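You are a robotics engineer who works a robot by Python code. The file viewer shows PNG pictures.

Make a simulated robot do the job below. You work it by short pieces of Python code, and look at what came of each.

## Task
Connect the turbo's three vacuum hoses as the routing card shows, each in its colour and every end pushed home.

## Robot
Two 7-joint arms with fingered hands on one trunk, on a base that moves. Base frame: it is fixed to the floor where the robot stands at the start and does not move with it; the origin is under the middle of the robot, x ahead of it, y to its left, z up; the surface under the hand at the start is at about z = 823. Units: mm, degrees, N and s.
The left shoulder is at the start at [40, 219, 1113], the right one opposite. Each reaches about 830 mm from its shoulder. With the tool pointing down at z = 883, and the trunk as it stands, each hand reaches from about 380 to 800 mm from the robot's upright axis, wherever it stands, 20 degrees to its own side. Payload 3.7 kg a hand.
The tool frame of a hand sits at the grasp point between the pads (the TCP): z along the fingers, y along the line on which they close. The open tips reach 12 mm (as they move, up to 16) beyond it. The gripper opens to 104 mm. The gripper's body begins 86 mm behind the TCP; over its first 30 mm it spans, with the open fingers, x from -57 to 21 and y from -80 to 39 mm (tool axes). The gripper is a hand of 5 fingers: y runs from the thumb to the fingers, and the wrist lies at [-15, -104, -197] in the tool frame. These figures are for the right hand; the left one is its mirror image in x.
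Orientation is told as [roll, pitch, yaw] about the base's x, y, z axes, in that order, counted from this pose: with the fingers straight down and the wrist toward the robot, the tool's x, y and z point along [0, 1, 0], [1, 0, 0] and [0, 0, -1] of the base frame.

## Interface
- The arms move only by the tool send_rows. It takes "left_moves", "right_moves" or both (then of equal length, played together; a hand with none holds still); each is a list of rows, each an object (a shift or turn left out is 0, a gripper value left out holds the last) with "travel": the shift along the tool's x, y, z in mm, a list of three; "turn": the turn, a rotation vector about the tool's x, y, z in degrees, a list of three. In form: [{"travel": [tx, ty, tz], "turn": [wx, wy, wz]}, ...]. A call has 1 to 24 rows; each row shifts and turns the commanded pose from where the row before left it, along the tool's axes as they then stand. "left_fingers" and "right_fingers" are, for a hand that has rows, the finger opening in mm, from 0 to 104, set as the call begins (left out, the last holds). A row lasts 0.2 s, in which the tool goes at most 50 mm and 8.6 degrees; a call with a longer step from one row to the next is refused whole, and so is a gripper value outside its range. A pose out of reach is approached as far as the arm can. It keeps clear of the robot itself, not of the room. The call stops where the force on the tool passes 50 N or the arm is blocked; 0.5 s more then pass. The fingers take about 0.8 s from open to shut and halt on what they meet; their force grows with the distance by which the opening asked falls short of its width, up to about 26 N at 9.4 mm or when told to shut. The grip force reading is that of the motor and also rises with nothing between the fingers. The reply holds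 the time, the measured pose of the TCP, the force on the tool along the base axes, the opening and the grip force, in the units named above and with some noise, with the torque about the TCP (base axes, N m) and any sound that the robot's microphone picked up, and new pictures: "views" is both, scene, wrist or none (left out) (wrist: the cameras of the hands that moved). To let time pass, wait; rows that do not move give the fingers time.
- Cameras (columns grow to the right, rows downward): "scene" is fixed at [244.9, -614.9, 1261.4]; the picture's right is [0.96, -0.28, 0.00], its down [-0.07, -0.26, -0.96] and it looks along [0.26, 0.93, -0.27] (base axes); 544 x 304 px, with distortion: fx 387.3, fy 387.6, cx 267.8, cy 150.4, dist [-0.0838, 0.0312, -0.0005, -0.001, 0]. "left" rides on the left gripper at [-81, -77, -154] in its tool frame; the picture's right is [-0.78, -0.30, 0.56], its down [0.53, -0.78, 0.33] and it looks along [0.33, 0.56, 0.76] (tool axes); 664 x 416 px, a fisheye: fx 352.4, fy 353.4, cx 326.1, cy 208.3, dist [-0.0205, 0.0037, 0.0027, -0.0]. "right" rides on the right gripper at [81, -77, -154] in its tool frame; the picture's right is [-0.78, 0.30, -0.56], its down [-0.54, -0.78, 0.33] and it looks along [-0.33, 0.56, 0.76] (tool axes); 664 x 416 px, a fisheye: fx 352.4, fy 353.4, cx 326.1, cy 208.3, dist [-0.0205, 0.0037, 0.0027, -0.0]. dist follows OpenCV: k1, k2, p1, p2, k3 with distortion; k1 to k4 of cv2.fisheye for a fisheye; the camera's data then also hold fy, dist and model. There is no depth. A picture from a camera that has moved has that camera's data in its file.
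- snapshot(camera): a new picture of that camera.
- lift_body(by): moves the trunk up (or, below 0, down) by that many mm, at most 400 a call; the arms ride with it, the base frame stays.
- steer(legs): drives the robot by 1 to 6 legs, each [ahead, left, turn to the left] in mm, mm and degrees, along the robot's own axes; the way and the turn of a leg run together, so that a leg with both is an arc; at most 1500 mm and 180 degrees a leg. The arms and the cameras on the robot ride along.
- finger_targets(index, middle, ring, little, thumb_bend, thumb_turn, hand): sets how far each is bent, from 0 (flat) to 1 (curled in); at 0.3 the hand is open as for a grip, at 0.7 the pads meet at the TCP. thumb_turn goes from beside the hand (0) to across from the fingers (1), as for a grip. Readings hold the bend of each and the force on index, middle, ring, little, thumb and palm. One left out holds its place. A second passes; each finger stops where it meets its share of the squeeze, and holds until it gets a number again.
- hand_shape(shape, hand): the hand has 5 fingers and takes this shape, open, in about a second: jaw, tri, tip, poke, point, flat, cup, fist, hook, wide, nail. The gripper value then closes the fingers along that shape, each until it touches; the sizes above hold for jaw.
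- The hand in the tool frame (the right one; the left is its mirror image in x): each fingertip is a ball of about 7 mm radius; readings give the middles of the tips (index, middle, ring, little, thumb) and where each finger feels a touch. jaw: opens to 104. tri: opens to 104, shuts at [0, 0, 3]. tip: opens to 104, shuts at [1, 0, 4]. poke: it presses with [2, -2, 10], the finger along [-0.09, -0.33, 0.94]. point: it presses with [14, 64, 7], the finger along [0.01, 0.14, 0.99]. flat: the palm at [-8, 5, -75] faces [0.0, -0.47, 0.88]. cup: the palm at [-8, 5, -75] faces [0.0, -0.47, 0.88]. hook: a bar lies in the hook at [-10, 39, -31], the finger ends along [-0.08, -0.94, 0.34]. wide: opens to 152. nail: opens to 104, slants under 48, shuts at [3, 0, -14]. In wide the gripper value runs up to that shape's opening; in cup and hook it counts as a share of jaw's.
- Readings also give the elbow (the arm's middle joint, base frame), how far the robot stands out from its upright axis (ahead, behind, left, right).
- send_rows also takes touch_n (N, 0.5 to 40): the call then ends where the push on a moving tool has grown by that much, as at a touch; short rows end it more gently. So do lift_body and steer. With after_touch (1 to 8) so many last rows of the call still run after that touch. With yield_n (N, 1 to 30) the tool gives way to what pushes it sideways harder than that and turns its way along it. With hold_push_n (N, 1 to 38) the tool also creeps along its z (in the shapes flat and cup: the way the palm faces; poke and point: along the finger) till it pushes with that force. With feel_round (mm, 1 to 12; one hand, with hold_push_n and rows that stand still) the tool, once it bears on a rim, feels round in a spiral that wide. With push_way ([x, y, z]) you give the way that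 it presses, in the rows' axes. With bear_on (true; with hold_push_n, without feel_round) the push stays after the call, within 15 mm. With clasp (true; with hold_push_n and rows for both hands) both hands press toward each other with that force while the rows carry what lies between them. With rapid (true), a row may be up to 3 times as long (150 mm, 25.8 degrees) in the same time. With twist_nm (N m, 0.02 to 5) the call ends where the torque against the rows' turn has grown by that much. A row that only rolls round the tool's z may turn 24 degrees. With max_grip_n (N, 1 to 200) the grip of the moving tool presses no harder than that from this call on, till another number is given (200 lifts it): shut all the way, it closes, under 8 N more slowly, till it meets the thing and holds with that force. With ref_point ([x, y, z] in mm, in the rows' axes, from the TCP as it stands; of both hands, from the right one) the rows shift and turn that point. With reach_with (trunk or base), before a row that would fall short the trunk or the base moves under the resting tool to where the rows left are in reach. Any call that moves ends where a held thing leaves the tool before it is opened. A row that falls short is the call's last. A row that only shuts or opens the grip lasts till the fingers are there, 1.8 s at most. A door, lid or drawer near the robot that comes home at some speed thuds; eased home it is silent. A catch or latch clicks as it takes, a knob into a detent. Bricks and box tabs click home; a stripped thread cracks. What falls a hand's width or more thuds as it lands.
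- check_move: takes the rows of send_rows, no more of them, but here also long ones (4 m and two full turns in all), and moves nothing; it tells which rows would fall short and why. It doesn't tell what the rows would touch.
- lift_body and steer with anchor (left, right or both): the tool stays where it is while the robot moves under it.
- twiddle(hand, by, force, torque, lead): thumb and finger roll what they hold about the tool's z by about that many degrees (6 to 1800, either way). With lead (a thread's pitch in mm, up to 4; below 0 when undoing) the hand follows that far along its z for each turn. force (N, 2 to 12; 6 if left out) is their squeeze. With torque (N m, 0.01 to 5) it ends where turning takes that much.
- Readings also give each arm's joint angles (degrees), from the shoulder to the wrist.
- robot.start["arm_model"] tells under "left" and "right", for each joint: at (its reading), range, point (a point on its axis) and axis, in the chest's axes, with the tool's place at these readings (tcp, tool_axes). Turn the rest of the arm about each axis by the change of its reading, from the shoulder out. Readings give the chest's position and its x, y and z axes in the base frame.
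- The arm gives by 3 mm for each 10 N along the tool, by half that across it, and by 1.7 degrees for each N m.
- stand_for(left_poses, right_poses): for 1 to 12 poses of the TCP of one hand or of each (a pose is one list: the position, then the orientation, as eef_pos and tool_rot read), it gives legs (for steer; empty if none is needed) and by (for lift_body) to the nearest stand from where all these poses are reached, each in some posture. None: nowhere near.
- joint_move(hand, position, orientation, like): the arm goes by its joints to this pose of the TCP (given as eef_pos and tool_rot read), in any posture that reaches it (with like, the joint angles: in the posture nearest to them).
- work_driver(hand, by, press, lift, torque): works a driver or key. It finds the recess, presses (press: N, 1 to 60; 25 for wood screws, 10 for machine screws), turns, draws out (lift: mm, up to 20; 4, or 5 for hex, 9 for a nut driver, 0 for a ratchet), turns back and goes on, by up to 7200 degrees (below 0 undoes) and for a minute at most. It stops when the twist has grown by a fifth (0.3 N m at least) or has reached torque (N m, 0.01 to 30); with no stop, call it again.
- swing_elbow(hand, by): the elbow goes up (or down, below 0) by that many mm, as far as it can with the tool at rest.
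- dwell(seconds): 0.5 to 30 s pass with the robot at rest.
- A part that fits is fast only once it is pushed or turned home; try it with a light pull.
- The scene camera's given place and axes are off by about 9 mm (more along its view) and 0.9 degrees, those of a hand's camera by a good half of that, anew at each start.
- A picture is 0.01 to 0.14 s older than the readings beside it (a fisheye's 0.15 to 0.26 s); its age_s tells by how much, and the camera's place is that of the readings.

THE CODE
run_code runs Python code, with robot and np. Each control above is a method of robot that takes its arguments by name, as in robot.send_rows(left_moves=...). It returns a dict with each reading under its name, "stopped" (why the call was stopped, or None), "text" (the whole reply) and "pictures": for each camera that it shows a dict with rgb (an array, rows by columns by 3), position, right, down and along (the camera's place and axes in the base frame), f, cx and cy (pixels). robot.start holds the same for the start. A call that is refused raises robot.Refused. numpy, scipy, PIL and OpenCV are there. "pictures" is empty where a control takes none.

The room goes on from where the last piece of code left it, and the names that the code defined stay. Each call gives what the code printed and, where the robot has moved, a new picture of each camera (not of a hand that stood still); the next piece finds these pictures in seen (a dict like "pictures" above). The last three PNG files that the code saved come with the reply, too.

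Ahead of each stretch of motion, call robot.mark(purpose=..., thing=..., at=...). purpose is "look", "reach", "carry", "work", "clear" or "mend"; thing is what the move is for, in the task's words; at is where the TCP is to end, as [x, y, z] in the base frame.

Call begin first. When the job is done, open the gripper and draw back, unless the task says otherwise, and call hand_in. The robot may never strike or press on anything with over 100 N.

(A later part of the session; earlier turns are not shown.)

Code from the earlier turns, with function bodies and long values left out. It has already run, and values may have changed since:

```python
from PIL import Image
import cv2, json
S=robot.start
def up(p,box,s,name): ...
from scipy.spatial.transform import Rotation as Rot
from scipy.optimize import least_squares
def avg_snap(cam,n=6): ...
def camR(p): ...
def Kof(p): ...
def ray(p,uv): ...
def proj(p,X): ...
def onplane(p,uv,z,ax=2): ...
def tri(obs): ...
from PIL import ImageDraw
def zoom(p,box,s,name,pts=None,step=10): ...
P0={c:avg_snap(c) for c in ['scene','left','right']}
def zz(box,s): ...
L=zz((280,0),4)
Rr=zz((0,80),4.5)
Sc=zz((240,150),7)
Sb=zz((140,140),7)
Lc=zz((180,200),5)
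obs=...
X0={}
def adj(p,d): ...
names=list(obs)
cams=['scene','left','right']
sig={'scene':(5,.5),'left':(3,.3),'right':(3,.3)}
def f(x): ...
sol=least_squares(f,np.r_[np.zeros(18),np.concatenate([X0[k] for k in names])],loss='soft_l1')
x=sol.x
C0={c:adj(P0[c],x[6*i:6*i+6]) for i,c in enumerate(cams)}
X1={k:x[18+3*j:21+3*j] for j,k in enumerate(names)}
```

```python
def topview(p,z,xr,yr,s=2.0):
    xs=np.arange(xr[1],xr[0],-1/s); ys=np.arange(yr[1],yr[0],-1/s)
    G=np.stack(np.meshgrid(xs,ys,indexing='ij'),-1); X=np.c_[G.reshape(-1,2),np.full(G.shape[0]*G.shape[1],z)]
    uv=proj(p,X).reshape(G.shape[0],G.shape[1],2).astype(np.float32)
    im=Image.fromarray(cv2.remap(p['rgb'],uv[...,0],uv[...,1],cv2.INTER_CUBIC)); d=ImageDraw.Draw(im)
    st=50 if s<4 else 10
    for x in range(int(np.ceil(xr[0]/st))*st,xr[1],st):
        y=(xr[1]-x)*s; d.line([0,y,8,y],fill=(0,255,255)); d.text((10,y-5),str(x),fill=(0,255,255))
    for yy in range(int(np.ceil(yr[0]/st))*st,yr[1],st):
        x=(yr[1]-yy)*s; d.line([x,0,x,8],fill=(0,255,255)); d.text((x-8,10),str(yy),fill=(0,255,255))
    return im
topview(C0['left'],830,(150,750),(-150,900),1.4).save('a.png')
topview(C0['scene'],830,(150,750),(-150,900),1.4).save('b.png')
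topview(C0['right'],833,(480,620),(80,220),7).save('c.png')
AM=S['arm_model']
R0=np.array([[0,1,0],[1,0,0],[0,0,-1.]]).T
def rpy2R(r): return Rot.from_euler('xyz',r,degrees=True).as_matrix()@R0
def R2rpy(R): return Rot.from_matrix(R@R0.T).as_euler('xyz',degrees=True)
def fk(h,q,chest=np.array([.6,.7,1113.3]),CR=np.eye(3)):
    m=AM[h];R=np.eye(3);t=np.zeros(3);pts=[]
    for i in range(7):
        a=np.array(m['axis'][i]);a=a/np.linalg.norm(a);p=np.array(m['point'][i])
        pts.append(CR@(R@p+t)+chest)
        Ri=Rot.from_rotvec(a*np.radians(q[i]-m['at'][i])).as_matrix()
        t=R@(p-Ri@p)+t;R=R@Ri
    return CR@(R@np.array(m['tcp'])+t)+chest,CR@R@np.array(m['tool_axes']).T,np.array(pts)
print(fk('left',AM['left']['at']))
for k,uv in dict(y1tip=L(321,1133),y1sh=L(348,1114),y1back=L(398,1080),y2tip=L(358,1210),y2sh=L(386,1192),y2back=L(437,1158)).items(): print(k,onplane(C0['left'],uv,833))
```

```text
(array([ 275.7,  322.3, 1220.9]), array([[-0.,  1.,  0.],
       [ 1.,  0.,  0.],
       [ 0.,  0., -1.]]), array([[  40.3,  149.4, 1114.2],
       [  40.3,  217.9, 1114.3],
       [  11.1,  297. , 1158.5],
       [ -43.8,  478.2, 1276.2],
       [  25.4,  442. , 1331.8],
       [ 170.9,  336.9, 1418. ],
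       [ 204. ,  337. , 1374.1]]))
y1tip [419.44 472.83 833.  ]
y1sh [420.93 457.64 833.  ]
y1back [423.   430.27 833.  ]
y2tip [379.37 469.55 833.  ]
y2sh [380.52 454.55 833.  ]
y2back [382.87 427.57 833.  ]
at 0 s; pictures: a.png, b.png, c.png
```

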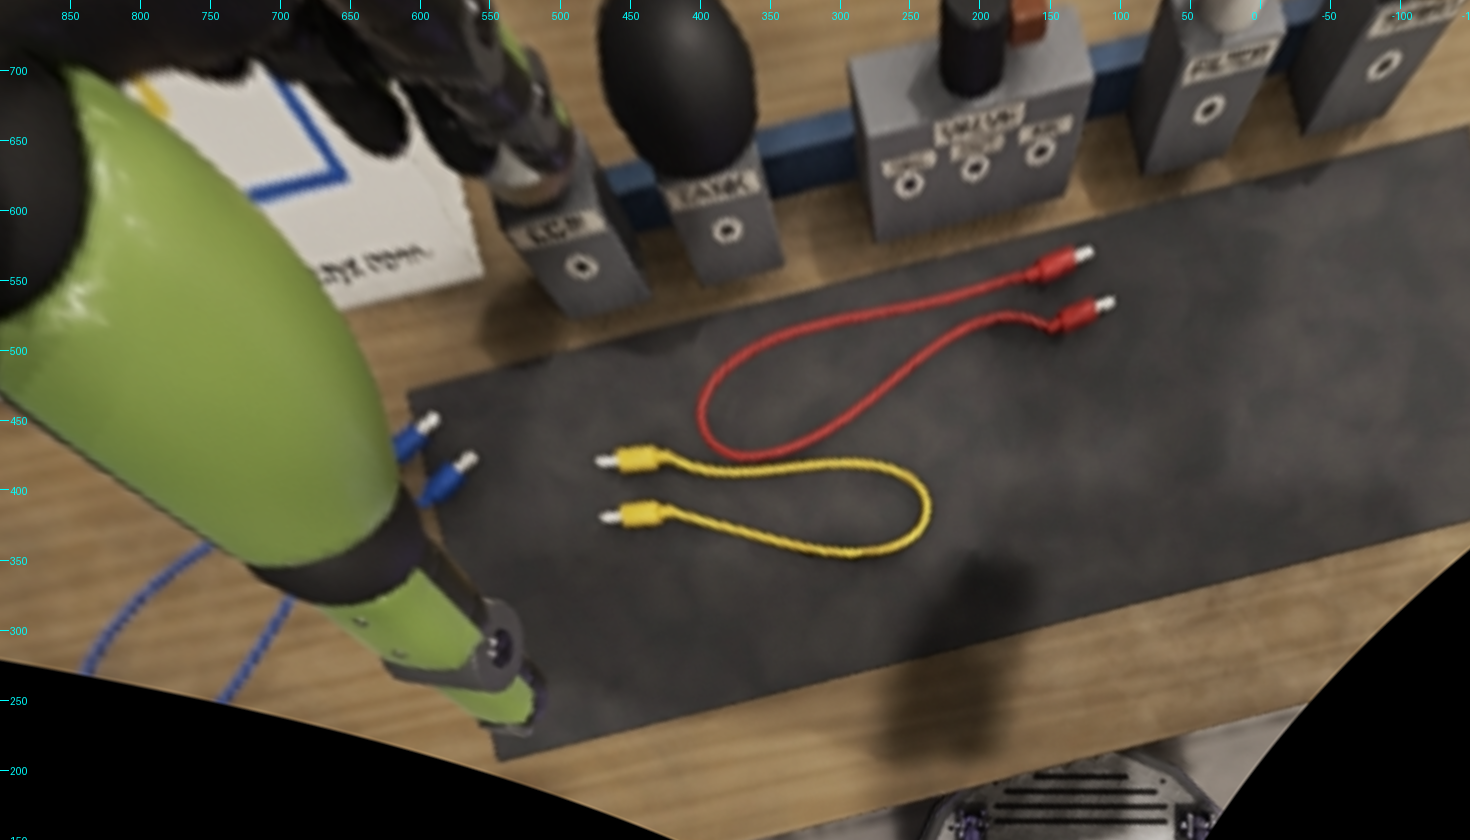

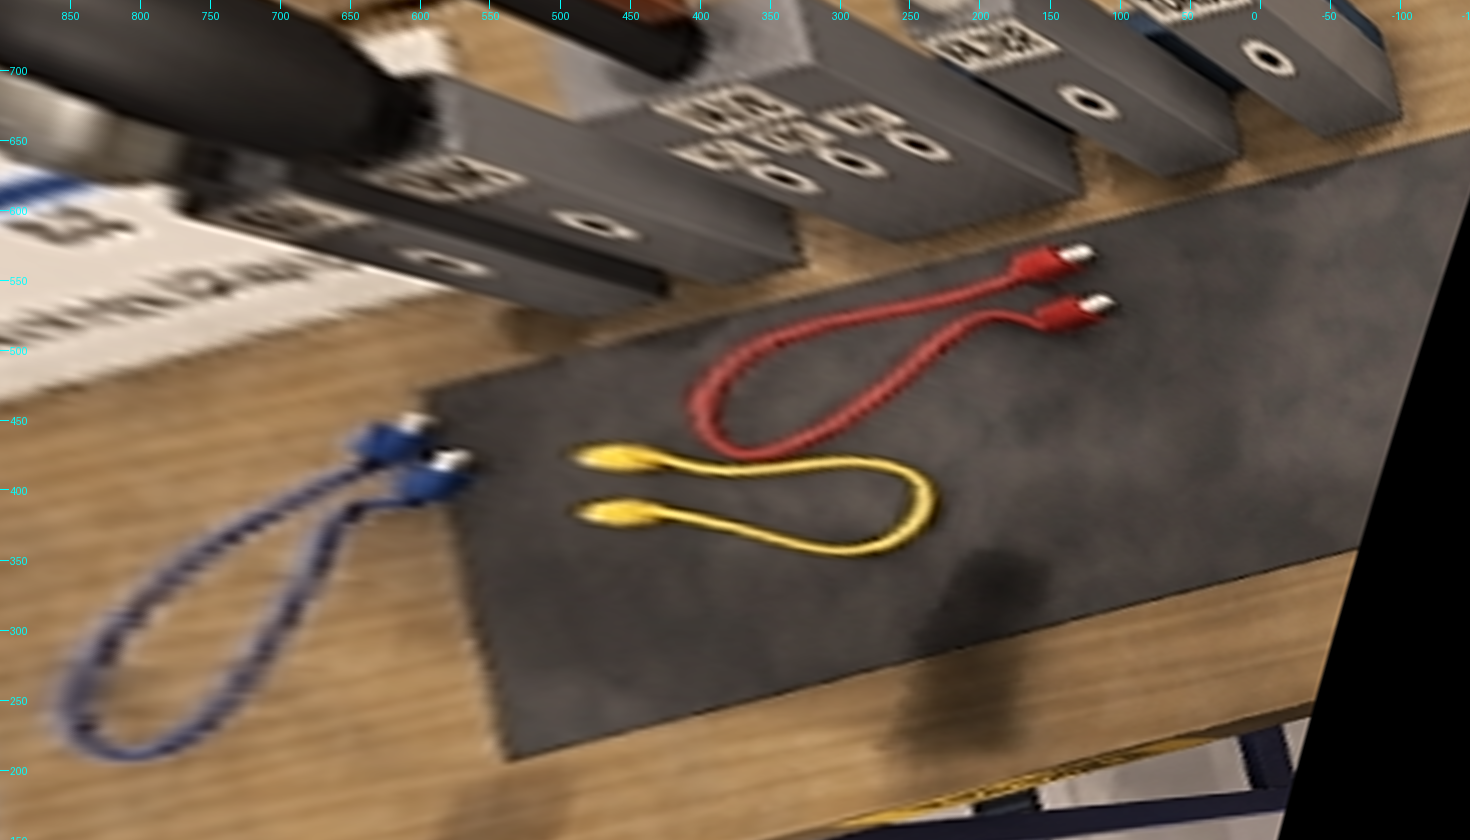

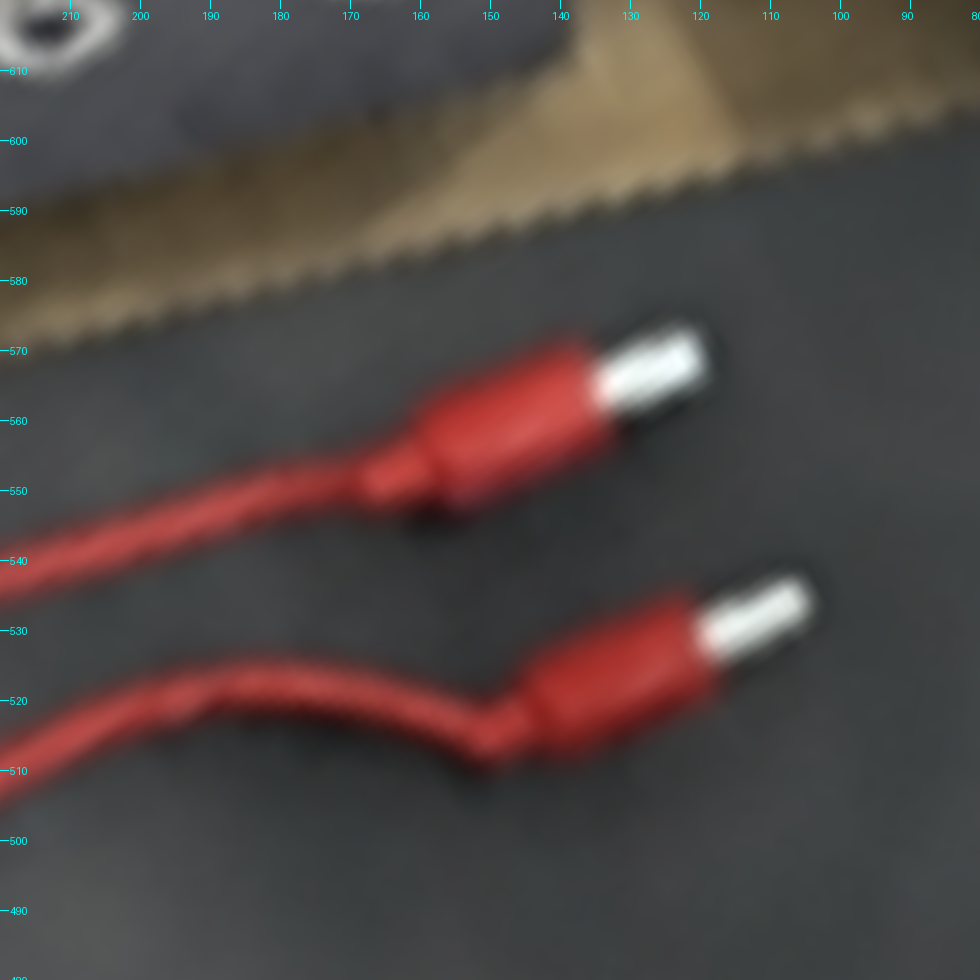

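```python
def ik(h,P,R,q0=None,chest=np.array([.6,.7,1113.3]),CR=np.eye(3),tries=6):
    rg=np.array(AM[h]['range']);mid=rg.mean(1);half=(rg[:,1]-rg[:,0])/2
    best=None;rng=np.random.default_rng(0)
    for t in range(tries):
        s=np.array(q0 if (q0 is not None and t==0) else mid+half*rng.uniform(-.7,.7,7))
        def f(q):
            p,Rq,_=fk(h,q,chest,CR)
            return np.r_[p-P,300*Rot.from_matrix(Rq@R.T).as_rotvec(),1.0*((q-mid)/half)**3]
        r=least_squares(f,np.clip(s,rg[:,0]+.1,rg[:,1]-.1),bounds=(rg[:,0],rg[:,1]),max_nfev=60)
        e=np.linalg.norm(r.fun[:6]);m=np.min(half-np.abs(r.x-mid))
        if best is None or r.cost<best[3]: best=(r.x,e,m,r.cost)
    return best[:3]
def gripR(h,yaw,a,roll=0):
    # plug points along base yaw; the index side leads; a = lean of the fingers toward the plug's tip
    d=np.array([np.cos(np.radians(yaw)),np.sin(np.radians(yaw)),0]);u=np.array([0,0,1.]);a=np.radians(a)
    z=np.sin(a)*d-np.cos(a)*u; x=(np.cos(a)*d+np.sin(a)*u)*(1 if h=='right' else -1)
    R=np.c_[x,np.cross(z,x),z]
    return Rot.from_rotvec(d*np.radians(roll)).as_matrix()@R
n=np.array([np.cos(np.radians(14)),np.sin(np.radians(14)),0]); lat=np.array([-n[1],n[0],0]); UP=np.array([0,0,1.])
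T={'r1':([557,149,834],-65),'r2':([521,133,834],-65),'y1':([422,442,834],95),'y2':([382,440,834],95),'b1':([432,608,834],-47),'b2':([404,580,834],-47)}
for k in ['TANK','VAC','AIR','FILTER','TURBO']: T[k]=(X1[k]-16*n,14)
import time
t0=time.time()
for h in ['left','right']:
  for k,(P,yw) in T.items():
    q,e,m=ik(h,np.array(P,float),gripR(h,yw,35),tries=3)
    print(h,k,np.round(q),'err %.1f margin %.0f'%(e,m),np.round(fk(h,q)[2][3]))
print(time.time()-t0)
```

```text
left r1 [  92.   48. -117.  108.   27.  -44.  134.] err 0.0 margin 30 [ 266.  442. 1113.]
left r2 [  27.   35.  -34.  116. -159.   71.  -98.] err 0.0 margin 5 [174. 392. 884.]
left y1 [ 93. -17. 122.  70.  26.  79. -14.] err 0.0 margin 6 [ 349.  143. 1119.]
left y2 [100. -17. 132.  82.  18.  69. -11.] err 0.0 margin 6 [ 345.  137. 1154.]
left b1 [-20. 108. -32.  82.  48.  15. 112.] err 0.0 margin 39 [  86.  523. 1190.]
left b2 [  0. 108. -50.  93.  61.  10.  95.] err 0.0 margin 39 [  53.  524. 1198.]
left TANK [ 30.  -7.   9. 102. 129.  94. -93.] err 0.0 margin 16 [214. 183. 850.]
left VAC [  99.   25. -120.   91. -118.   98.    4.] err 0.0 margin 17 [ 332.  338. 1150.]
left AIR [  93.   12. -113.   77. -118.  103.    2.] err 0.0 margin 12 [ 355.  264. 1125.]
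left FILTER [  90.  -12. -114.   46. -113.  101.   -6.] err 0.0 margin 11 [ 347.  136. 1106.]
left TURBO [  80.  -23.  -90.   30. -141.  102.  -15.] err 55.3 margin 0 [ 320.   76. 1065.]
right r1 [ 50. -23. -36.  47. 164. 115.   9.] err 224.3 margin 0 [270. -85. 940.]
right r2 [ 47. -23. -37.  47. 164. 115.  11.] err 213.4 margin 0 [262. -85. 931.]
right y1 [ 64. -23. -90.  64.  23. -50. 109.] err 82.7 margin 0 [296. -78. 990.]
right y2 [ 61. -23. -90.  69.  19. -55. 111.] err 78.5 margin 0 [289. -78. 976.]
right b1 [ 25. -23. -73.  78. 164. 101.  16.] err 514.5 margin 0 [167. -78. 859.]
right b2 [ 23. -23. -74.  80. 164. 105.  17.] err 490.0 margin 0 [159. -78. 855.]
right TANK [  89.  -23. -107.   70.   51.  -87. -172.] err 200.1 margin 0 [ 325.  -79. 1102.]
right VAC [  77.  -23.  -90.   55. -149.   98.  -20.] err 93.9 margin 0 [ 317.  -78. 1049.]
right AIR [ 55. -23. -58.  58. 164. 102. -44.] err 53.8 margin 0 [279. -81. 957.]
right FILTER [  90.  -13. -111.   56. -125.   90.  -18.] err 0.0 margin 10 [ 345. -131. 1105.]
right TURBO [  92.    6. -111.   70. -129.   86.  -19.] err 0.0 margin 29 [ 358. -234. 1116.]
16.35784125328064
at 0 s; pictures: none, as the robot has not moved
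```

```python
robot.mark(purpose="reach",thing="red hose end",at=[521,133,840])
r=robot.hand_shape(shape='tip',hand='left'); print(r['text'])
p=avg_snap('scene',3); zoom(p,(150,0,330,90),7,'a.png')
```

```text
time_s: 0.9
left_eef_pos: [276.5, 325.7, 1218.4]
left_tool_rot: [-0.3, 0.0, 0.1]
left_force: [0.4, -0.7, 0.0]
left_moment: [-0.01, 0.0, -0.01]
left_width: 102.9
left_grasp_force: 0.1
left_shape: tip
left_bend: [0.31, 0.9, 0.92, 0.92, 0.3, 0.97]
left_finger forces: [0.0, 0.0, 0.0, 0.0, 0.0, 0.0]
left_fingertips: [[-0.5, 58.4, 3.1], [9.2, -2.9, -43.0], [25.4, -7.9, -50.1], [36.8, -7.7, -55.9], [0.7, -59.7, 2.3]]
left_joint angles: [33.5, 123.7, 16.9, 117.4, 125.3, -84.6, 32.0]
left_elbow: [-45.1, 481.0, 1274.0]
right_eef_pos: [424.8, 35.5, 1233.2]
right_tool_rot: [-0.2, 0.0, -0.1]
right_force: [-0.1, 0.6, -0.4]
right_moment: [-0.01, -0.01, -0.04]
right_width: 103.6
right_grasp_force: 0.0
right_shape: jaw
right_bend: [0.3, 0.3, 0.3, 0.3, 0.3, 0.97]
right_finger forces: [0.0, 0.0, 0.0, 0.0, 0.0, 0.0]
right_fingertips: [[5.7, 58.5, 2.9], [-10.4, 59.5, 3.7], [-28.1, 59.2, 0.3], [-43.4, 56.7, -18.8], [0.1, -58.8, 2.3]]
right_joint angles: [131.8, 9.5, -80.5, 82.5, -86.5, 100.8, -106.3]
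right_elbow: [274.0, -252.4, 1325.3]
trunk travel left (down, up): [-350.0, 121.0]
robot x, y, heading: [-4.9, -1.5, -0.3]
stands out: [500.0, 375.0, 561.0, 315.0]
chest position: [0.6, 0.7, 1113.3]
chest axes: [[1.0, 0.0, -0.0002], [0.0, 1.0, -0.0017], [0.0002, 0.0017, 1.0]]
at 1 s; pictures: scene, a.png
```

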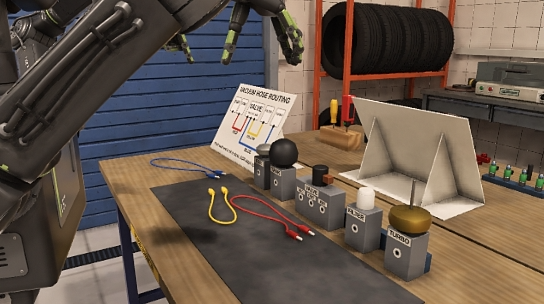

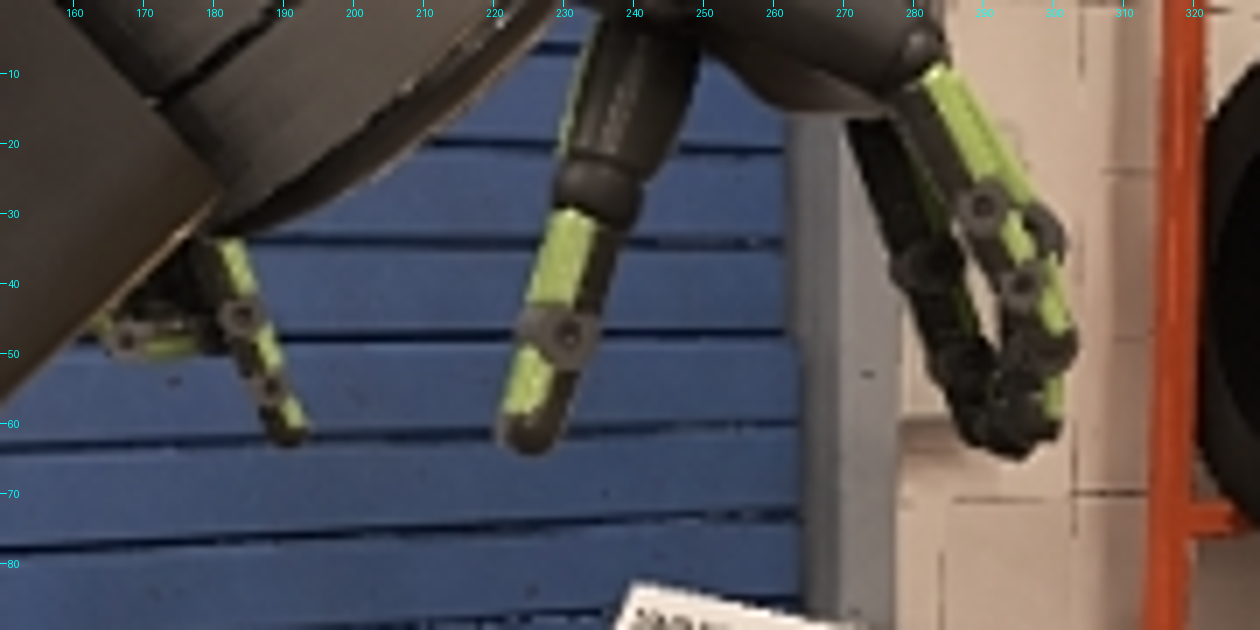

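```python
from scipy.spatial.transform import Slerp
from scipy.interpolate import CubicSpline, PchipInterpolator
last=r
def pose(h,r=None):
    r=r or last
    return np.array(r[h+'_eef_pos'],float),rpy2R(r[h+'_tool_rot'])
def rows_of(poses):
    out=[]
    for (p0,Ra),(p1,Rb) in zip(poses[:-1],poses[1:]):
        out.append(dict(travel=[float(v) for v in Ra.T@(p1-p0)],turn=[float(v) for v in np.degrees(Rot.from_matrix(Ra.T@Rb).as_rotvec())]))
    return out
def path(way,step=35,ang=7,N=None,ease=True):
    # smooth path through the waypoints, eased at both ends
    ps=np.array([w[0] for w in way],float);Rs=Rot.from_matrix([w[1] for w in way])
    seg=[max(np.linalg.norm(ps[i+1]-ps[i])/step,np.degrees((Rs[i].inv()*Rs[i+1]).magnitude())/ang,1e-3) for i in range(len(way)-1)]
    s=np.r_[0,np.cumsum(seg)]
    fp=PchipInterpolator(s,ps) if len(way)>2 else (lambda t:np.array([ps[0]+(ps[1]-ps[0])*u/s[-1] for u in t]))
    fr=Slerp(s,Rs)
    n_=N or int(np.ceil(s[-1]+(1.5 if ease else 0)))
    w=np.ones(n_)
    if ease and n_>=4: w[0]=.45;w[-1]=.35;w[-2]=.75
    t=np.clip(np.r_[0,np.cumsum(w)]/w.sum()*s[-1],0,s[-1])
    return list(zip(fp(t),fr(t).as_matrix()))
def brief(r,h):
    print('t',r['time_s'],'stopped',r['stopped'],'| pos',r[h+'_eef_pos'],'rot',r[h+'_tool_rot'],'F',r[h+'_force'],'M',r[h+'_moment'],'w',r[h+'_width'],'g',r[h+'_grasp_force'])
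    print('   q',r[h+'_joint angles'],'elbow',r[h+'_elbow'],'ff',r[h+'_finger forces'],'tips',r[h+'_fingertips'][0],r[h+'_fingertips'][4])
    known=set(S.keys())
    for k in r:
        if k not in known: print('   ',k,r[k])
def chk(h,way):
    r=robot.check_move(**{h+'_moves':rows_of([pose(h)]+way)}); print(r['text'] if isinstance(r,dict) else r); return r
def dirv(yaw): return np.array([np.cos(np.radians(yaw)),np.sin(np.radians(yaw)),0])
Rg=gripR('left',-65,35); Pg=np.array([557,149,836.])
Ri=gripR('left',14,35)
w=[(Pg+[-10,10,70],Rg),(Pg,Rg),(Pg+[-20,0,70],Rg),(X1['TANK']-55*n+[0,0,10],Ri),(X1['TANK']-16*n,Ri),(X1['TANK']-70*n+[0,0,50],Ri),([521,133,900],Rg),([521,133,836],Rg),([521,133,900],Rg),(X1['VAC']-55*n,Ri),(X1['VAC']-16*n,Ri)]
w=[(np.array(a,float),b) for a,b in w]
rr=chk('left',w); print(rr.keys())
```

```text
left hand would fall short: row 4, 5, 6, 7, 10, 11 (row 4: joint 1, 7 at its end (1 is at the shoulder); short by 73.0 mm and 28.0 degrees; another posture of the arm reaches the last pose; with reach_with the robot looks for a place from which the rows are in reach)
left fingertips at the last pose, as now bent (base frame): [[559.0, 304.0, 870.0], [540.0, 236.0, 901.0], [525.0, 227.0, 898.0], [512.0, 224.0, 896.0], [586.0, 190.0, 870.0]]
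dict_keys(['stopped', 'text', 'left hand would fall short', 'left fingertips at the last pose, as now bent (base frame)', 'pictures'])
at 1 s; pictures: scene
```

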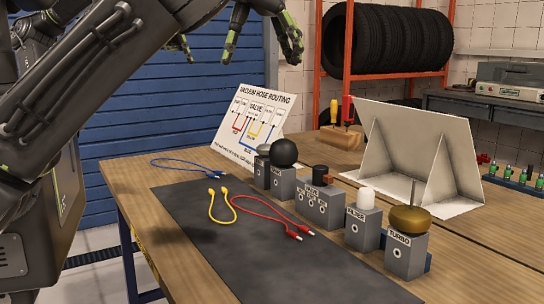

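```python
def rodr(a,t):
    K=np.array([[0,-a[2],a[1]],[a[2],0,-a[0]],[-a[1],a[0],0]]);return np.eye(3)+np.sin(t)*K+(1-np.cos(t))*K@K
MM={h:dict(ax=np.array(AM[h]['axis'])/np.linalg.norm(AM[h]['axis'],axis=1)[:,None],pt=np.array(AM[h]['point']),at=np.array(AM[h]['at']),rg=np.array(AM[h]['range']),tcp=np.array(AM[h]['tcp']),T=np.array(AM[h]['tool_axes']).T) for h in AM}
def fkj(h,q):
    m=MM[h];R=np.eye(3);t=np.zeros(3);P=np.zeros((7,3));A=np.zeros((7,3))
    for i in range(7):
        P[i]=R@m['pt'][i]+t;A[i]=R@m['ax'][i]
        Ri=rodr(m['ax'][i],np.radians(q[i]-m['at'][i]));t=R@(m['pt'][i]-Ri@m['pt'][i])+t;R=R@Ri
    p=R@m['tcp']+t
    return p,R@m['T'],P,np.r_[np.cross(A,p-P).T,300*A.T]
def stand(x=0,y=0,hd=0,dz=0): return np.array([x+.6,y+.7,1113.3+dz]),rodr(UP,np.radians(hd))
def iks(h,P,R,q,st,it=40,ns=1.0):
    c,CR=st;P=CR.T@(np.array(P)-c);R=CR.T@R;q=np.array(q,float);rg=MM[h]['rg'];mid=rg.mean(1);half=(rg[:,1]-rg[:,0])/2
    for k in range(it):
        p,Rq,Pj,J=fkj(h,q);e=np.r_[P-p,300*cv2.Rodrigues(R@Rq.T)[0].ravel()]
        Ji=J.T@np.linalg.inv(J@J.T+100*np.eye(6));u=(q-mid)/half
        d=np.degrees(Ji@e)+(ns if k<it-4 else 0)*(np.eye(7)-Ji@J)@(-8*u**5)
        d*=min(1,20/(np.abs(d).max()+1e-9));q=np.clip(q+d,rg[:,0],rg[:,1])
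    p,Rq,Pj,J=fkj(h,q);e=np.r_[P-p,300*cv2.Rodrigues(R@Rq.T)[0].ravel()]
    return q,np.linalg.norm(e),np.min(half-np.abs(q-mid)),Pj@CR.T+c
def follow(h,way,q,st,names=None,ns=1.0):
    for i in range(1,len(way)):
        worst=99;we=0
        for P,R in path(way[i-1:i+1],ease=False)[1:]:
            q,e,m,Pj=iks(h,P,R,q,st,it=10,ns=ns);worst=min(worst,m);we=max(we,e)
        print('  ',names[i] if names else i,np.round(q).astype(int),'err %.0f margin %.0f'%(we,worst),'elbow',np.round(Pj[3]).astype(int))
    return q
cur=pose('left');q=last['left_joint angles']
for roll in [0,20,40]:
    Ri=gripR('left',14,35,-roll)
    print('roll',-roll,'wrist off',Ri@np.array([15,-104,-197]),'cam',Ri@np.array([-81,-77,-154]))
    way=[cur,(Pg,Rg),(X1['TANK']-16*n,Ri),(np.array([521,133,836.]),Rg),(X1['VAC']-16*n,Ri),(np.array([432,608,836.]),gripR('left',-47,35)),(X1['OUT']-16*n,Ri),(X1['TURBO']-16*n,Ri)]
    nm=['','r1','TANK','r2','VAC','b1','OUT','TURBO']
    follow('left',way,q,stand(),nm)
    print(' flipped');follow('left',way[1:],[92,48,-117,108,-153,44,-46],stand(),nm[1:])
```

```text
roll 0 wrist off [ -96.4  -131.22  152.77] cam [ -2.7  -80.03 172.61]
   r1 [-66 143  37 109  19 -37 159] err 49 margin 0 elbow [ 284  401 1206]
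   TANK [-66 138  47 103  57 -88 172] err 61 margin 0 elbow [ 269  420 1202]
   r2 [-66 143  37 117  16 -44 163] err 58 margin 0 elbow [ 285  400 1206]
   VAC [-66 147  55  95  65 -95 172] err 114 margin 0 elbow [ 296  377 1216]
   b1 [-31  68  31  82  88 -39  28] err 89 margin 0 elbow [   0  517 1014]
   OUT [  38   -8  -18   85  -48 -110  112] err 0 margin 4 elbow [249 166 880]
   TURBO [  69  -23  -30   22  -29 -107  152] err 168 margin 0 elbow [ 316   85 1028]
 flipped
   TANK [  93   49 -111  102 -134   99   -7] err 0 margin 10 elbow [ 263  445 1118]
   r2 [  76   52  -98  116 -155   55  -55] err 0 margin 7 elbow [ 244  456 1060]
   VAC [  97   26 -117   91 -120  100    3] err 0 margin 7 elbow [ 331  343 1141]
   b1 [  69   97  -97   82  -54   17 -166] err 0 margin 6 elbow [  24  535 1119]
   OUT [  93   20 -112   85 -121  103    2] err 0 margin 10 elbow [ 345  309 1124]
   TURBO [  85  -19 -112   22 -118  102  -14] err 152 margin 0 elbow [ 332   95 1082]
roll -20 wrist off [-110.56  -74.44  179.13] cam [-18.1  -18.24 188.54]
   r1 [-66 143  37 109  19 -37 159] err 49 margin 0 elbow [ 284  401 1206]
   TANK [-66 126  49 105  60 -73 172] err 46 margin 0 elbow [ 226  466 1183]
   r2 [-66 143  37 117  16 -44 163] err 42 margin 0 elbow [ 285  399 1206]
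   VAC [-66 145  56 100  66 -80 172] err 115 margin 0 elbow [ 292  384 1214]
   b1 [-28  67  31  82  86 -41  28] err 93 margin 0 elbow [   0  514 1005]
   OUT [  39    3  -20   94  -18 -115  127] err 0 margin 0 elbow [255 230 881]
   TURBO [ 75 -23 -31  16 -13 -92 159] err 122 margin 0 elbow [ 323   85 1055]
 flipped
   TANK [  84   60  -94  105 -130   87  -10] err 0 margin 12 elbow [ 213  484 1094]
   r2 [  72   52  -93  116 -155   56  -58] err 0 margin 9 elbow [ 239  457 1048]
   VAC [  90   40 -102   99 -124   91    3] err 0 margin 8 elbow [ 296  407 1111]
   b1 [  68   97  -96   82  -54   17 -166] err 0 margin 6 elbow [  24  535 1119]
   OUT [  86   33  -96   94 -126   95    4] err 0 margin 19 elbow [ 317  374 1094]
   TURBO [  85  -23 -106   12 -113   86  -13] err 97 margin 0 elbow [ 323   76 1082]
roll -40 wrist off [-126.04  -12.33  183.88] cam [-33.9   45.1  181.72]
   r1 [-66 143  37 109  19 -37 159] err 49 margin 0 elbow [ 284  401 1206]
   TANK [-62 117  42 105  69 -52 172] err 40 margin 0 elbow [ 186  494 1175]
   r2 [-66 143  37 117  16 -44 163] err 38 margin 0 elbow [ 285  399 1206]
   VAC [-66 133  57 105  66 -63 172] err 132 margin 0 elbow [ 255  436 1199]
   b1 [-26  65  32  82  84 -43  28] err 94 margin 0 elbow [  1 511 998]
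   OUT [  37   14  -18  100    9 -109  142] err 0 margin 6 elbow [243 288 879]
   TURBO [ 58 -23 -25  50 -12 -93 158] err 8 margin 0 elbow [294  86 975]
 flipped
   TANK [  73   69  -80  105 -121   71  -13] err 0 margin 13 elbow [ 166  508 1081]
   r2 [  66   52  -86  116 -155   58  -62] err 0 margin 9 elbow [ 233  457 1031]
   VAC [  78   51  -85  104 -125   79    2] err 0 margin 10 elbow [ 250  453 1071]
   b1 [  65   97  -93   82  -52   16 -167] err 0 margin 5 elbow [  25  535 1121]
   OUT [  75   44  -80  100 -128   84    3] err 0 margin 29 elbow [ 276  422 1053]
   TURBO [  88   -8 -100   50 -113   76    9] err 0 margin 15 elbow [ 351  154 1099]
at 1 s; pictures: none, as the robot has not moved
```

```python
Ph=Pg+np.array([-35,20,130.])
qh,e,m,Pj=iks('left',Ph,Rg,[80,50,-105,112,-153,50,-52],stand(),ns=.3);print(qh,e,m,Pj[3])
q0=np.array(last['left_joint angles'])
for t in np.linspace(0,1,11):
    p,R,P,_=fkj('left',q0+(qh-q0)*t);c=stand()[0];print(round(t,1),np.round(p+c),'wrist',np.round(P[6]+c),'elb',np.round(P[3]+c),np.round(R2rpy(R)))
print(R2rpy(Rg))
```

```text
[  96.17   60.39  -96.45  121.3  -129.77   57.93  -68.83] 2.008914298934575e-12 22.703949054900235 [ 213.55  483.88 1131.28]
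0.0 [ 276.  322. 1221.] wrist [ 204.  337. 1374.] elb [ -44.  478. 1276.] [ 0. -0.  0.]
0.1 [ 353.  406. 1240.] wrist [ 233.  389. 1359.] elb [ -39.  499. 1241.] [ 15. -20.  -4.]
0.2 [ 407.  471. 1270.] wrist [ 260.  425. 1340.] elb [ -27.  515. 1207.] [ 40. -32. -17.]
0.3 [ 446.  496. 1304.] wrist [ 287.  439. 1318.] elb [  -7.  526. 1176.] [ 73. -31. -38.]
0.4 [ 475.  470. 1330.] wrist [ 314.  430. 1292.] elb [  18.  533. 1149.] [102. -16. -54.]
0.5 [ 494.  396. 1332.] wrist [ 340.  401. 1261.] elb [  48.  535. 1128.] [127.   6. -61.]
0.6 [ 501.  295. 1298.] wrist [ 363.  359. 1224.] elb [  81.  533. 1114.] [153.  31. -58.]
0.7 [ 496.  197. 1222.] wrist [ 380.  315. 1182.] elb [ 116.  526. 1107.] [-166.   51.  -38.]
0.8 [ 489.  137. 1119.] wrist [ 393.  276. 1140.] elb [ 151.  516. 1108.] [-105.   51.    4.]
0.9 [ 495.  131. 1021.] wrist [ 404.  248. 1105.] elb [ 184.  501. 1116.] [-63.  28.  24.]
1.0 [522. 169. 966.] wrist [ 415.  230. 1083.] elb [ 214.  484. 1131.] [-35.   0.  25.]
[-35.  -0.  25.]
at 1 s; pictures: none, as the robot has not moved
```

```python
robot.mark(purpose="reach",thing="red hose, first end",at=[557,149,836])
try:
    last=robot.joint_move(hand='left',position=[float(v) for v in Ph],orientation=[-35,0,25],like=[float(v) for v in qh]); brief(last,'left')
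except robot.Refused as e: print('refused',e)
```

```text
t 7.7 stopped None | pos [523.0, 170.3, 967.2] rot [-35.1, 0.3, 25.1] F [0.2, 0.4, -0.5] M [0.02, -0.02, -0.02] w 103.7 g 0.0
   q [92.8, 60.2, -91.6, 121.4, -129.2, 60.2, -70.3] elbow [213.2, 484.0, 1119.3] ff [0.1, 0.0, 0.0, 0.0, 0.0, 0.0] tips [-1.5, 57.8, 1.7] [0.4, -60.3, 1.5]
at 8 s; pictures: scene, left
```

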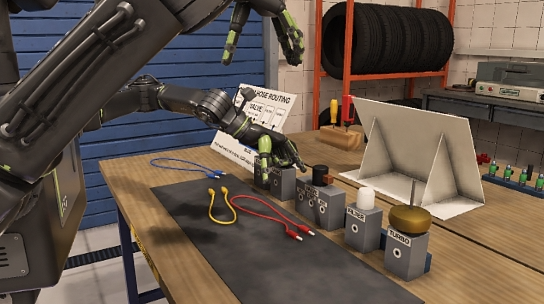

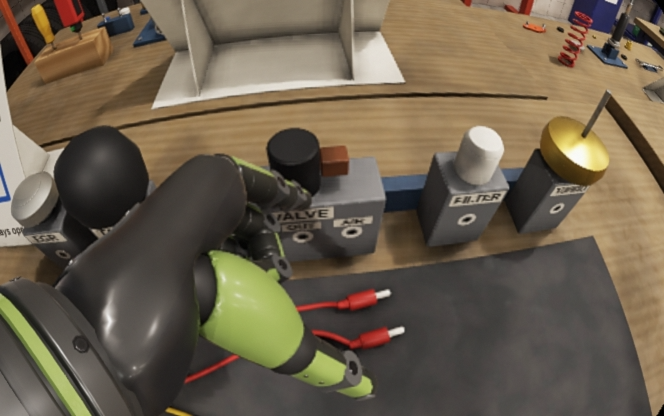

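```python
V1=avg_snap('left'); rs=robot.snapshot(camera='left'); print(rs.keys()); print(rs['text'][:600])
zoom(V1,(270,200,430,360),7,'a.png',pts=proj(V1,[X1[k] for k in ['OUT','AIR','r1tip','r1sh','r1back','r2tip','r2sh','r2back','valveBR']]))
zoom(V1,(400,160,620,270),6,'b.png',pts=proj(V1,[X1[k] for k in ['FILTER','TURBO','filterBR','matFR']]))
zoom(V1,(20,220,120,290),8,'c.png',pts=proj(V1,[X1[k] for k in ['EGR']]))
```

```text
dict_keys(['stopped', 'text', 'taken', 'pictures'])
taken
at 8 s; pictures: a.png, b.png, c.png
```

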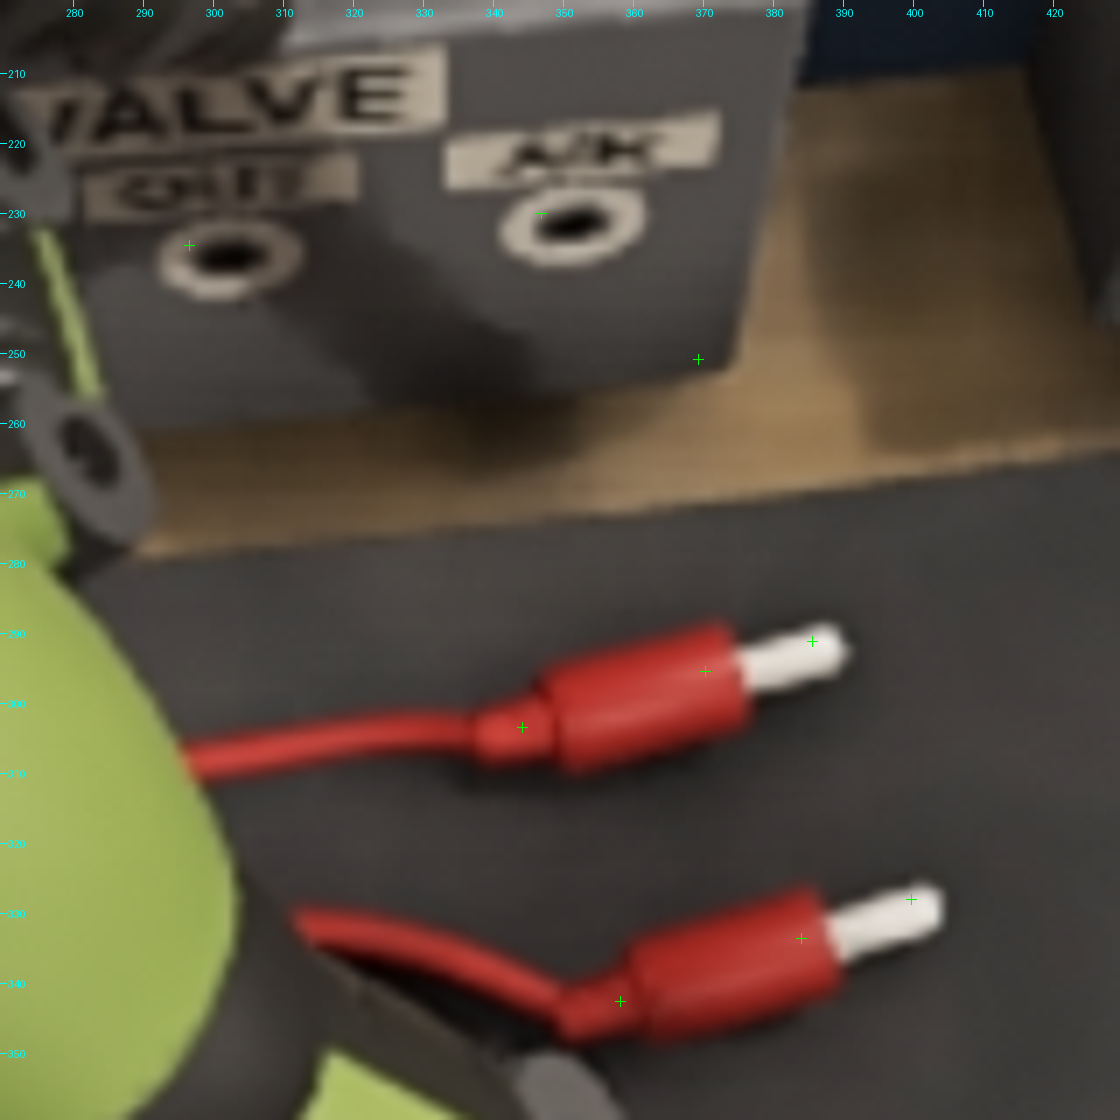

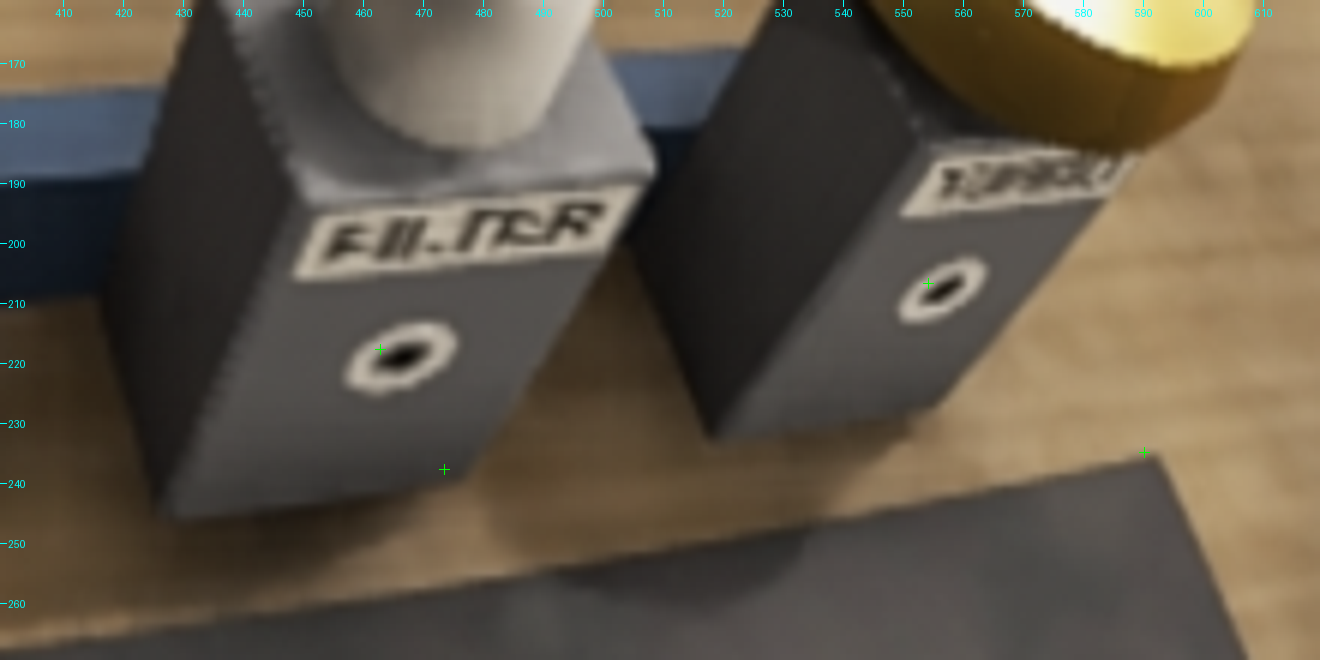

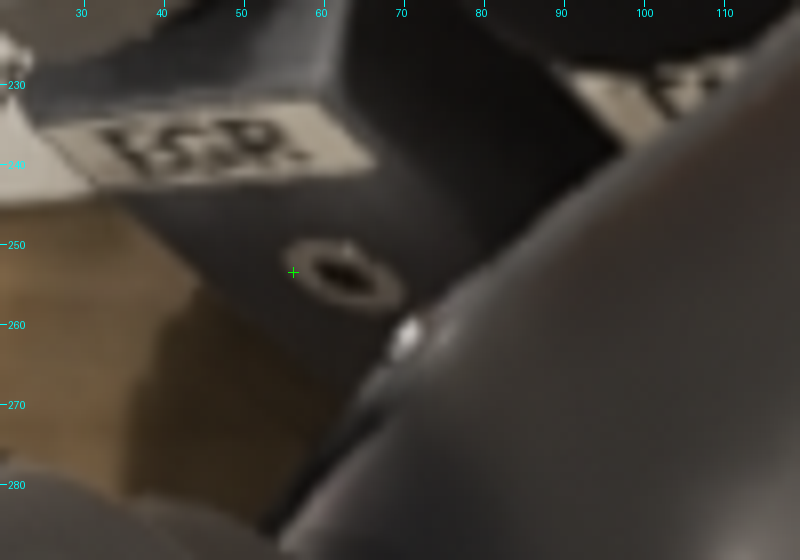

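```python
def cal(p,d):
    q=dict(p);R=camR(p);q['position']=p['position']+R@d[:3];R=R@cv2.Rodrigues(np.radians(np.array(d[3:6],float)))[0]
    q['right'],q['down'],q['along']=R.T;return q
VIEWS=[(c,P0[c],{k:np.array(o[c]) for k,o in obs.items() if c in o and k[:2] not in ('b1','b2')}) for c in cams]
a=zz((270,200),7);b=zz((400,160),6);c_=zz((20,220),8)
VIEWS.append(('left',V1,{k:np.array(v) for k,v in dict(OUT=a(231,258),AIR=a(573,225),FILTER=b(401,358),TURBO=b(942,290),EGR=c_(342,275),r1tip=a(848,645),r1sh=a(741,670),r1back=a(550,721),r2tip=a(943,903),r2sh=a(830,939),r2back=a(640,995),valveBR=a(735,368),filterBR=b(466,480),turboBR=b(940,405),matFR=b(1157,456)).items()}))
PORTS=['EGR','TANK','VAC','OUT','AIR','FILTER','TURBO']
CAL={c:np.zeros(6) for c in cams};XX=dict(X1);EXTRA=[]
def BA(verbose=True):
    global XX,CAL,n,lat
    nm=sorted({k for v in VIEWS for k in v[2]});nv=len(VIEWS)
    for k in nm:
        if k not in XX: XX[k]=tri([(cal(v[1],CAL[v[0]]),v[2][k]) for v in VIEWS if k in v[2]])[0]
    def f(x):
        r=[];D={c:x[6*i:6*i+6] for i,c in enumerate(cams)};o=18+6*nv;X={k:x[o+3*j:o+3+3*j] for j,k in enumerate(nm)}
        for c in cams: r+=list(D[c][:3]/sig[c][0])+list(D[c][3:]/sig[c][1])
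        for i,(c,p,ob) in enumerate(VIEWS):
            e=x[18+6*i:24+6*i];r+=list(e[:3]/(.4 if c!='scene' else .01))+list(e[3:]/(.08 if c!='scene' else .01))
            ks=list(ob);w=np.array([.3 if k in PORTS else .8 for k in ks])[:,None]
            r+=list(((proj(cal(p,D[c]+e),[X[k] for k in ks])-np.array([ob[k] for k in ks]))/w).ravel())
        Q=np.array([X[k] for k in PORTS]);r+=list((Q[:,2]-Q[:,2].mean())/.1)
        d=Q[0]-Q[-1];nn=np.array([d[1],-d[0],0]);nn/=np.linalg.norm(nn);r+=list((Q-Q.mean(0))@nn/.1)
        for k in ['valveBR','valveBL','filterBR','turboBR','tankBR']: r.append((X[k][2]-823)/3)
        for g in EXTRA: r+=list(np.atleast_1d(g(D,X)))
        return np.array(r)
    s=least_squares(f,np.r_[np.concatenate([CAL[c] for c in cams]),np.zeros(6*nv),np.concatenate([XX[k] for k in nm])],loss='soft_l1',max_nfev=25)
    x=s.x;CAL={c:x[6*i:6*i+6] for i,c in enumerate(cams)};o=18+6*nv
    for j,k in enumerate(nm): XX[k]=x[o+3*j:o+3+3*j]
    d=XX['EGR']-XX['TURBO'];n=np.array([d[1],-d[0],0]);n/=np.linalg.norm(n);lat=np.array([-n[1],n[0],0])
    print('rms',np.sqrt(np.mean(s.fun**2)),'row yaw',np.degrees(np.arctan2(n[1],n[0])));print(CAL)
    if verbose:
        for k in nm: print(k,XX[k])
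BA()
```

```text
rms 0.41051378327185756 row yaw 13.830150900192614
{'scene': array([ 2.5 ,  1.18, -4.85, -0.22,  0.47,  0.3 ]), 'left': array([-0.95, -2.46, -3.44,  0.27, -0.4 ,  0.13]), 'right': array([ 0.66,  0.13, -1.54, -0.05, -0.09,  0.08])}
AIR [612.04 162.97 870.63]
EGR [536.6  469.36 870.62]
FILTER [639.52  51.3  870.63]
OUT [601.3  206.6  870.64]
TANK [560.64 371.67 870.63]
TURBO [668.22 -65.28 870.63]
VAC [590.51 250.39 870.63]
filterBR [647.75  21.86 823.3 ]
matFL [477.68 618.96 821.74]
matFR [ 669.58 -156.9   822.45]
matNL [207.35 549.49 824.68]
r1back [556.17 158.32 835.19]
r1sh [567.7  133.92 832.21]
r1tip [573.85 119.39 830.56]
r2back [520.42 142.53 834.41]
r2sh [531.14 118.9  832.64]
r2tip [537.75 104.3  831.69]
tankBR [569.52 343.33 822.11]
turboBR [676.78 -94.97 822.84]
valveBL [585.68 275.12 823.62]
valveBR [619.96 137.7  822.4 ]
valveTR [619.02 136.57 915.86]
at 8 s; pictures: none, as the robot has not moved
```

```python
def go(h,way,fingers=None,step=35,ang=7,N=None,hold=0,ease=True,start=None,**kw):
    global last
    ps=path([start or pose(h)]+[(np.array(a,float),b) for a,b in way],step,ang,N,ease)
    rows=rows_of(ps)+[dict(travel=[0,0,0])]*hold
    assert len(rows)<=24,len(rows)
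    a={h+'_moves':rows}
    if fingers is not None: a[h+'_fingers']=fingers
    last=robot.send_rows(**a,**kw);brief(last,h);return last
d1=dirv(-64.7);G=XX['r1sh']-13.5*d1;G[2]=832
Rg=gripR('left',-64.7,35)
robot.mark(purpose="reach",thing="red hose, first end",at=[float(v) for v in G])
go('left',[(G-5*Rg[:,2]+[-12,0,75],Rg),(G-5*Rg[:,2]+[0,0,24],Rg)],fingers=29,step=25)
V2=avg_snap('left');V2s=avg_snap('scene');print(last['left_fingertips'])
def tipsW(h,r=None):
    r=r or last;p,R=pose(h,r);return np.array(r[h+'_fingertips'])@R.T+p
print(tipsW('left'))
zoom(V2,(260,150,520,380),5,'a.png',pts=proj(cal(V2,CAL['left']),[XX[k] for k in ['OUT','AIR','r1tip','r1sh','r1back','r2tip','r2sh','r2back','valveBR']]+list(tipsW('left')[[0,4]])))
zoom(V2s,(240,160,360,260),9,'b.png',pts=proj(cal(V2s,CAL['scene']),tipsW('left')))
```

```text
t 9.6 stopped None | pos [560.8, 147.2, 858.5] rot [-35.1, -0.3, 25.1] F [-0.2, -0.4, -0.2] M [0.03, 0.02, 0.03] w 30.9 g 0.1
   q [79.6, 51.3, -96.3, 110.1, -147.6, 51.5, -61.7] elbow [248.3, 453.5, 1074.9] ff [0.1, 0.0, 0.0, 0.0, 0.0, 0.0] tips [-0.1, 21.4, 4.5] [0.0, -22.1, 2.6]
    left joints allow a turn about the tool's z of [150.0, -300.0]
[[-0.1, 21.4, 4.5], [9.7, -3.0, -46.8], [24.7, -6.8, -55.0], [37.1, -8.0, -60.8], [0.0, -22.1, 2.6]]
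[[581.33 153.87 854.99]
 [543.15 177.41 891.2 ]
 [532.51 191.19 889.26]
 [525.71 202.89 886.87]
 [541.43 136.48 856.26]]
at 10 s; pictures: scene, left, a.png, b.png
```

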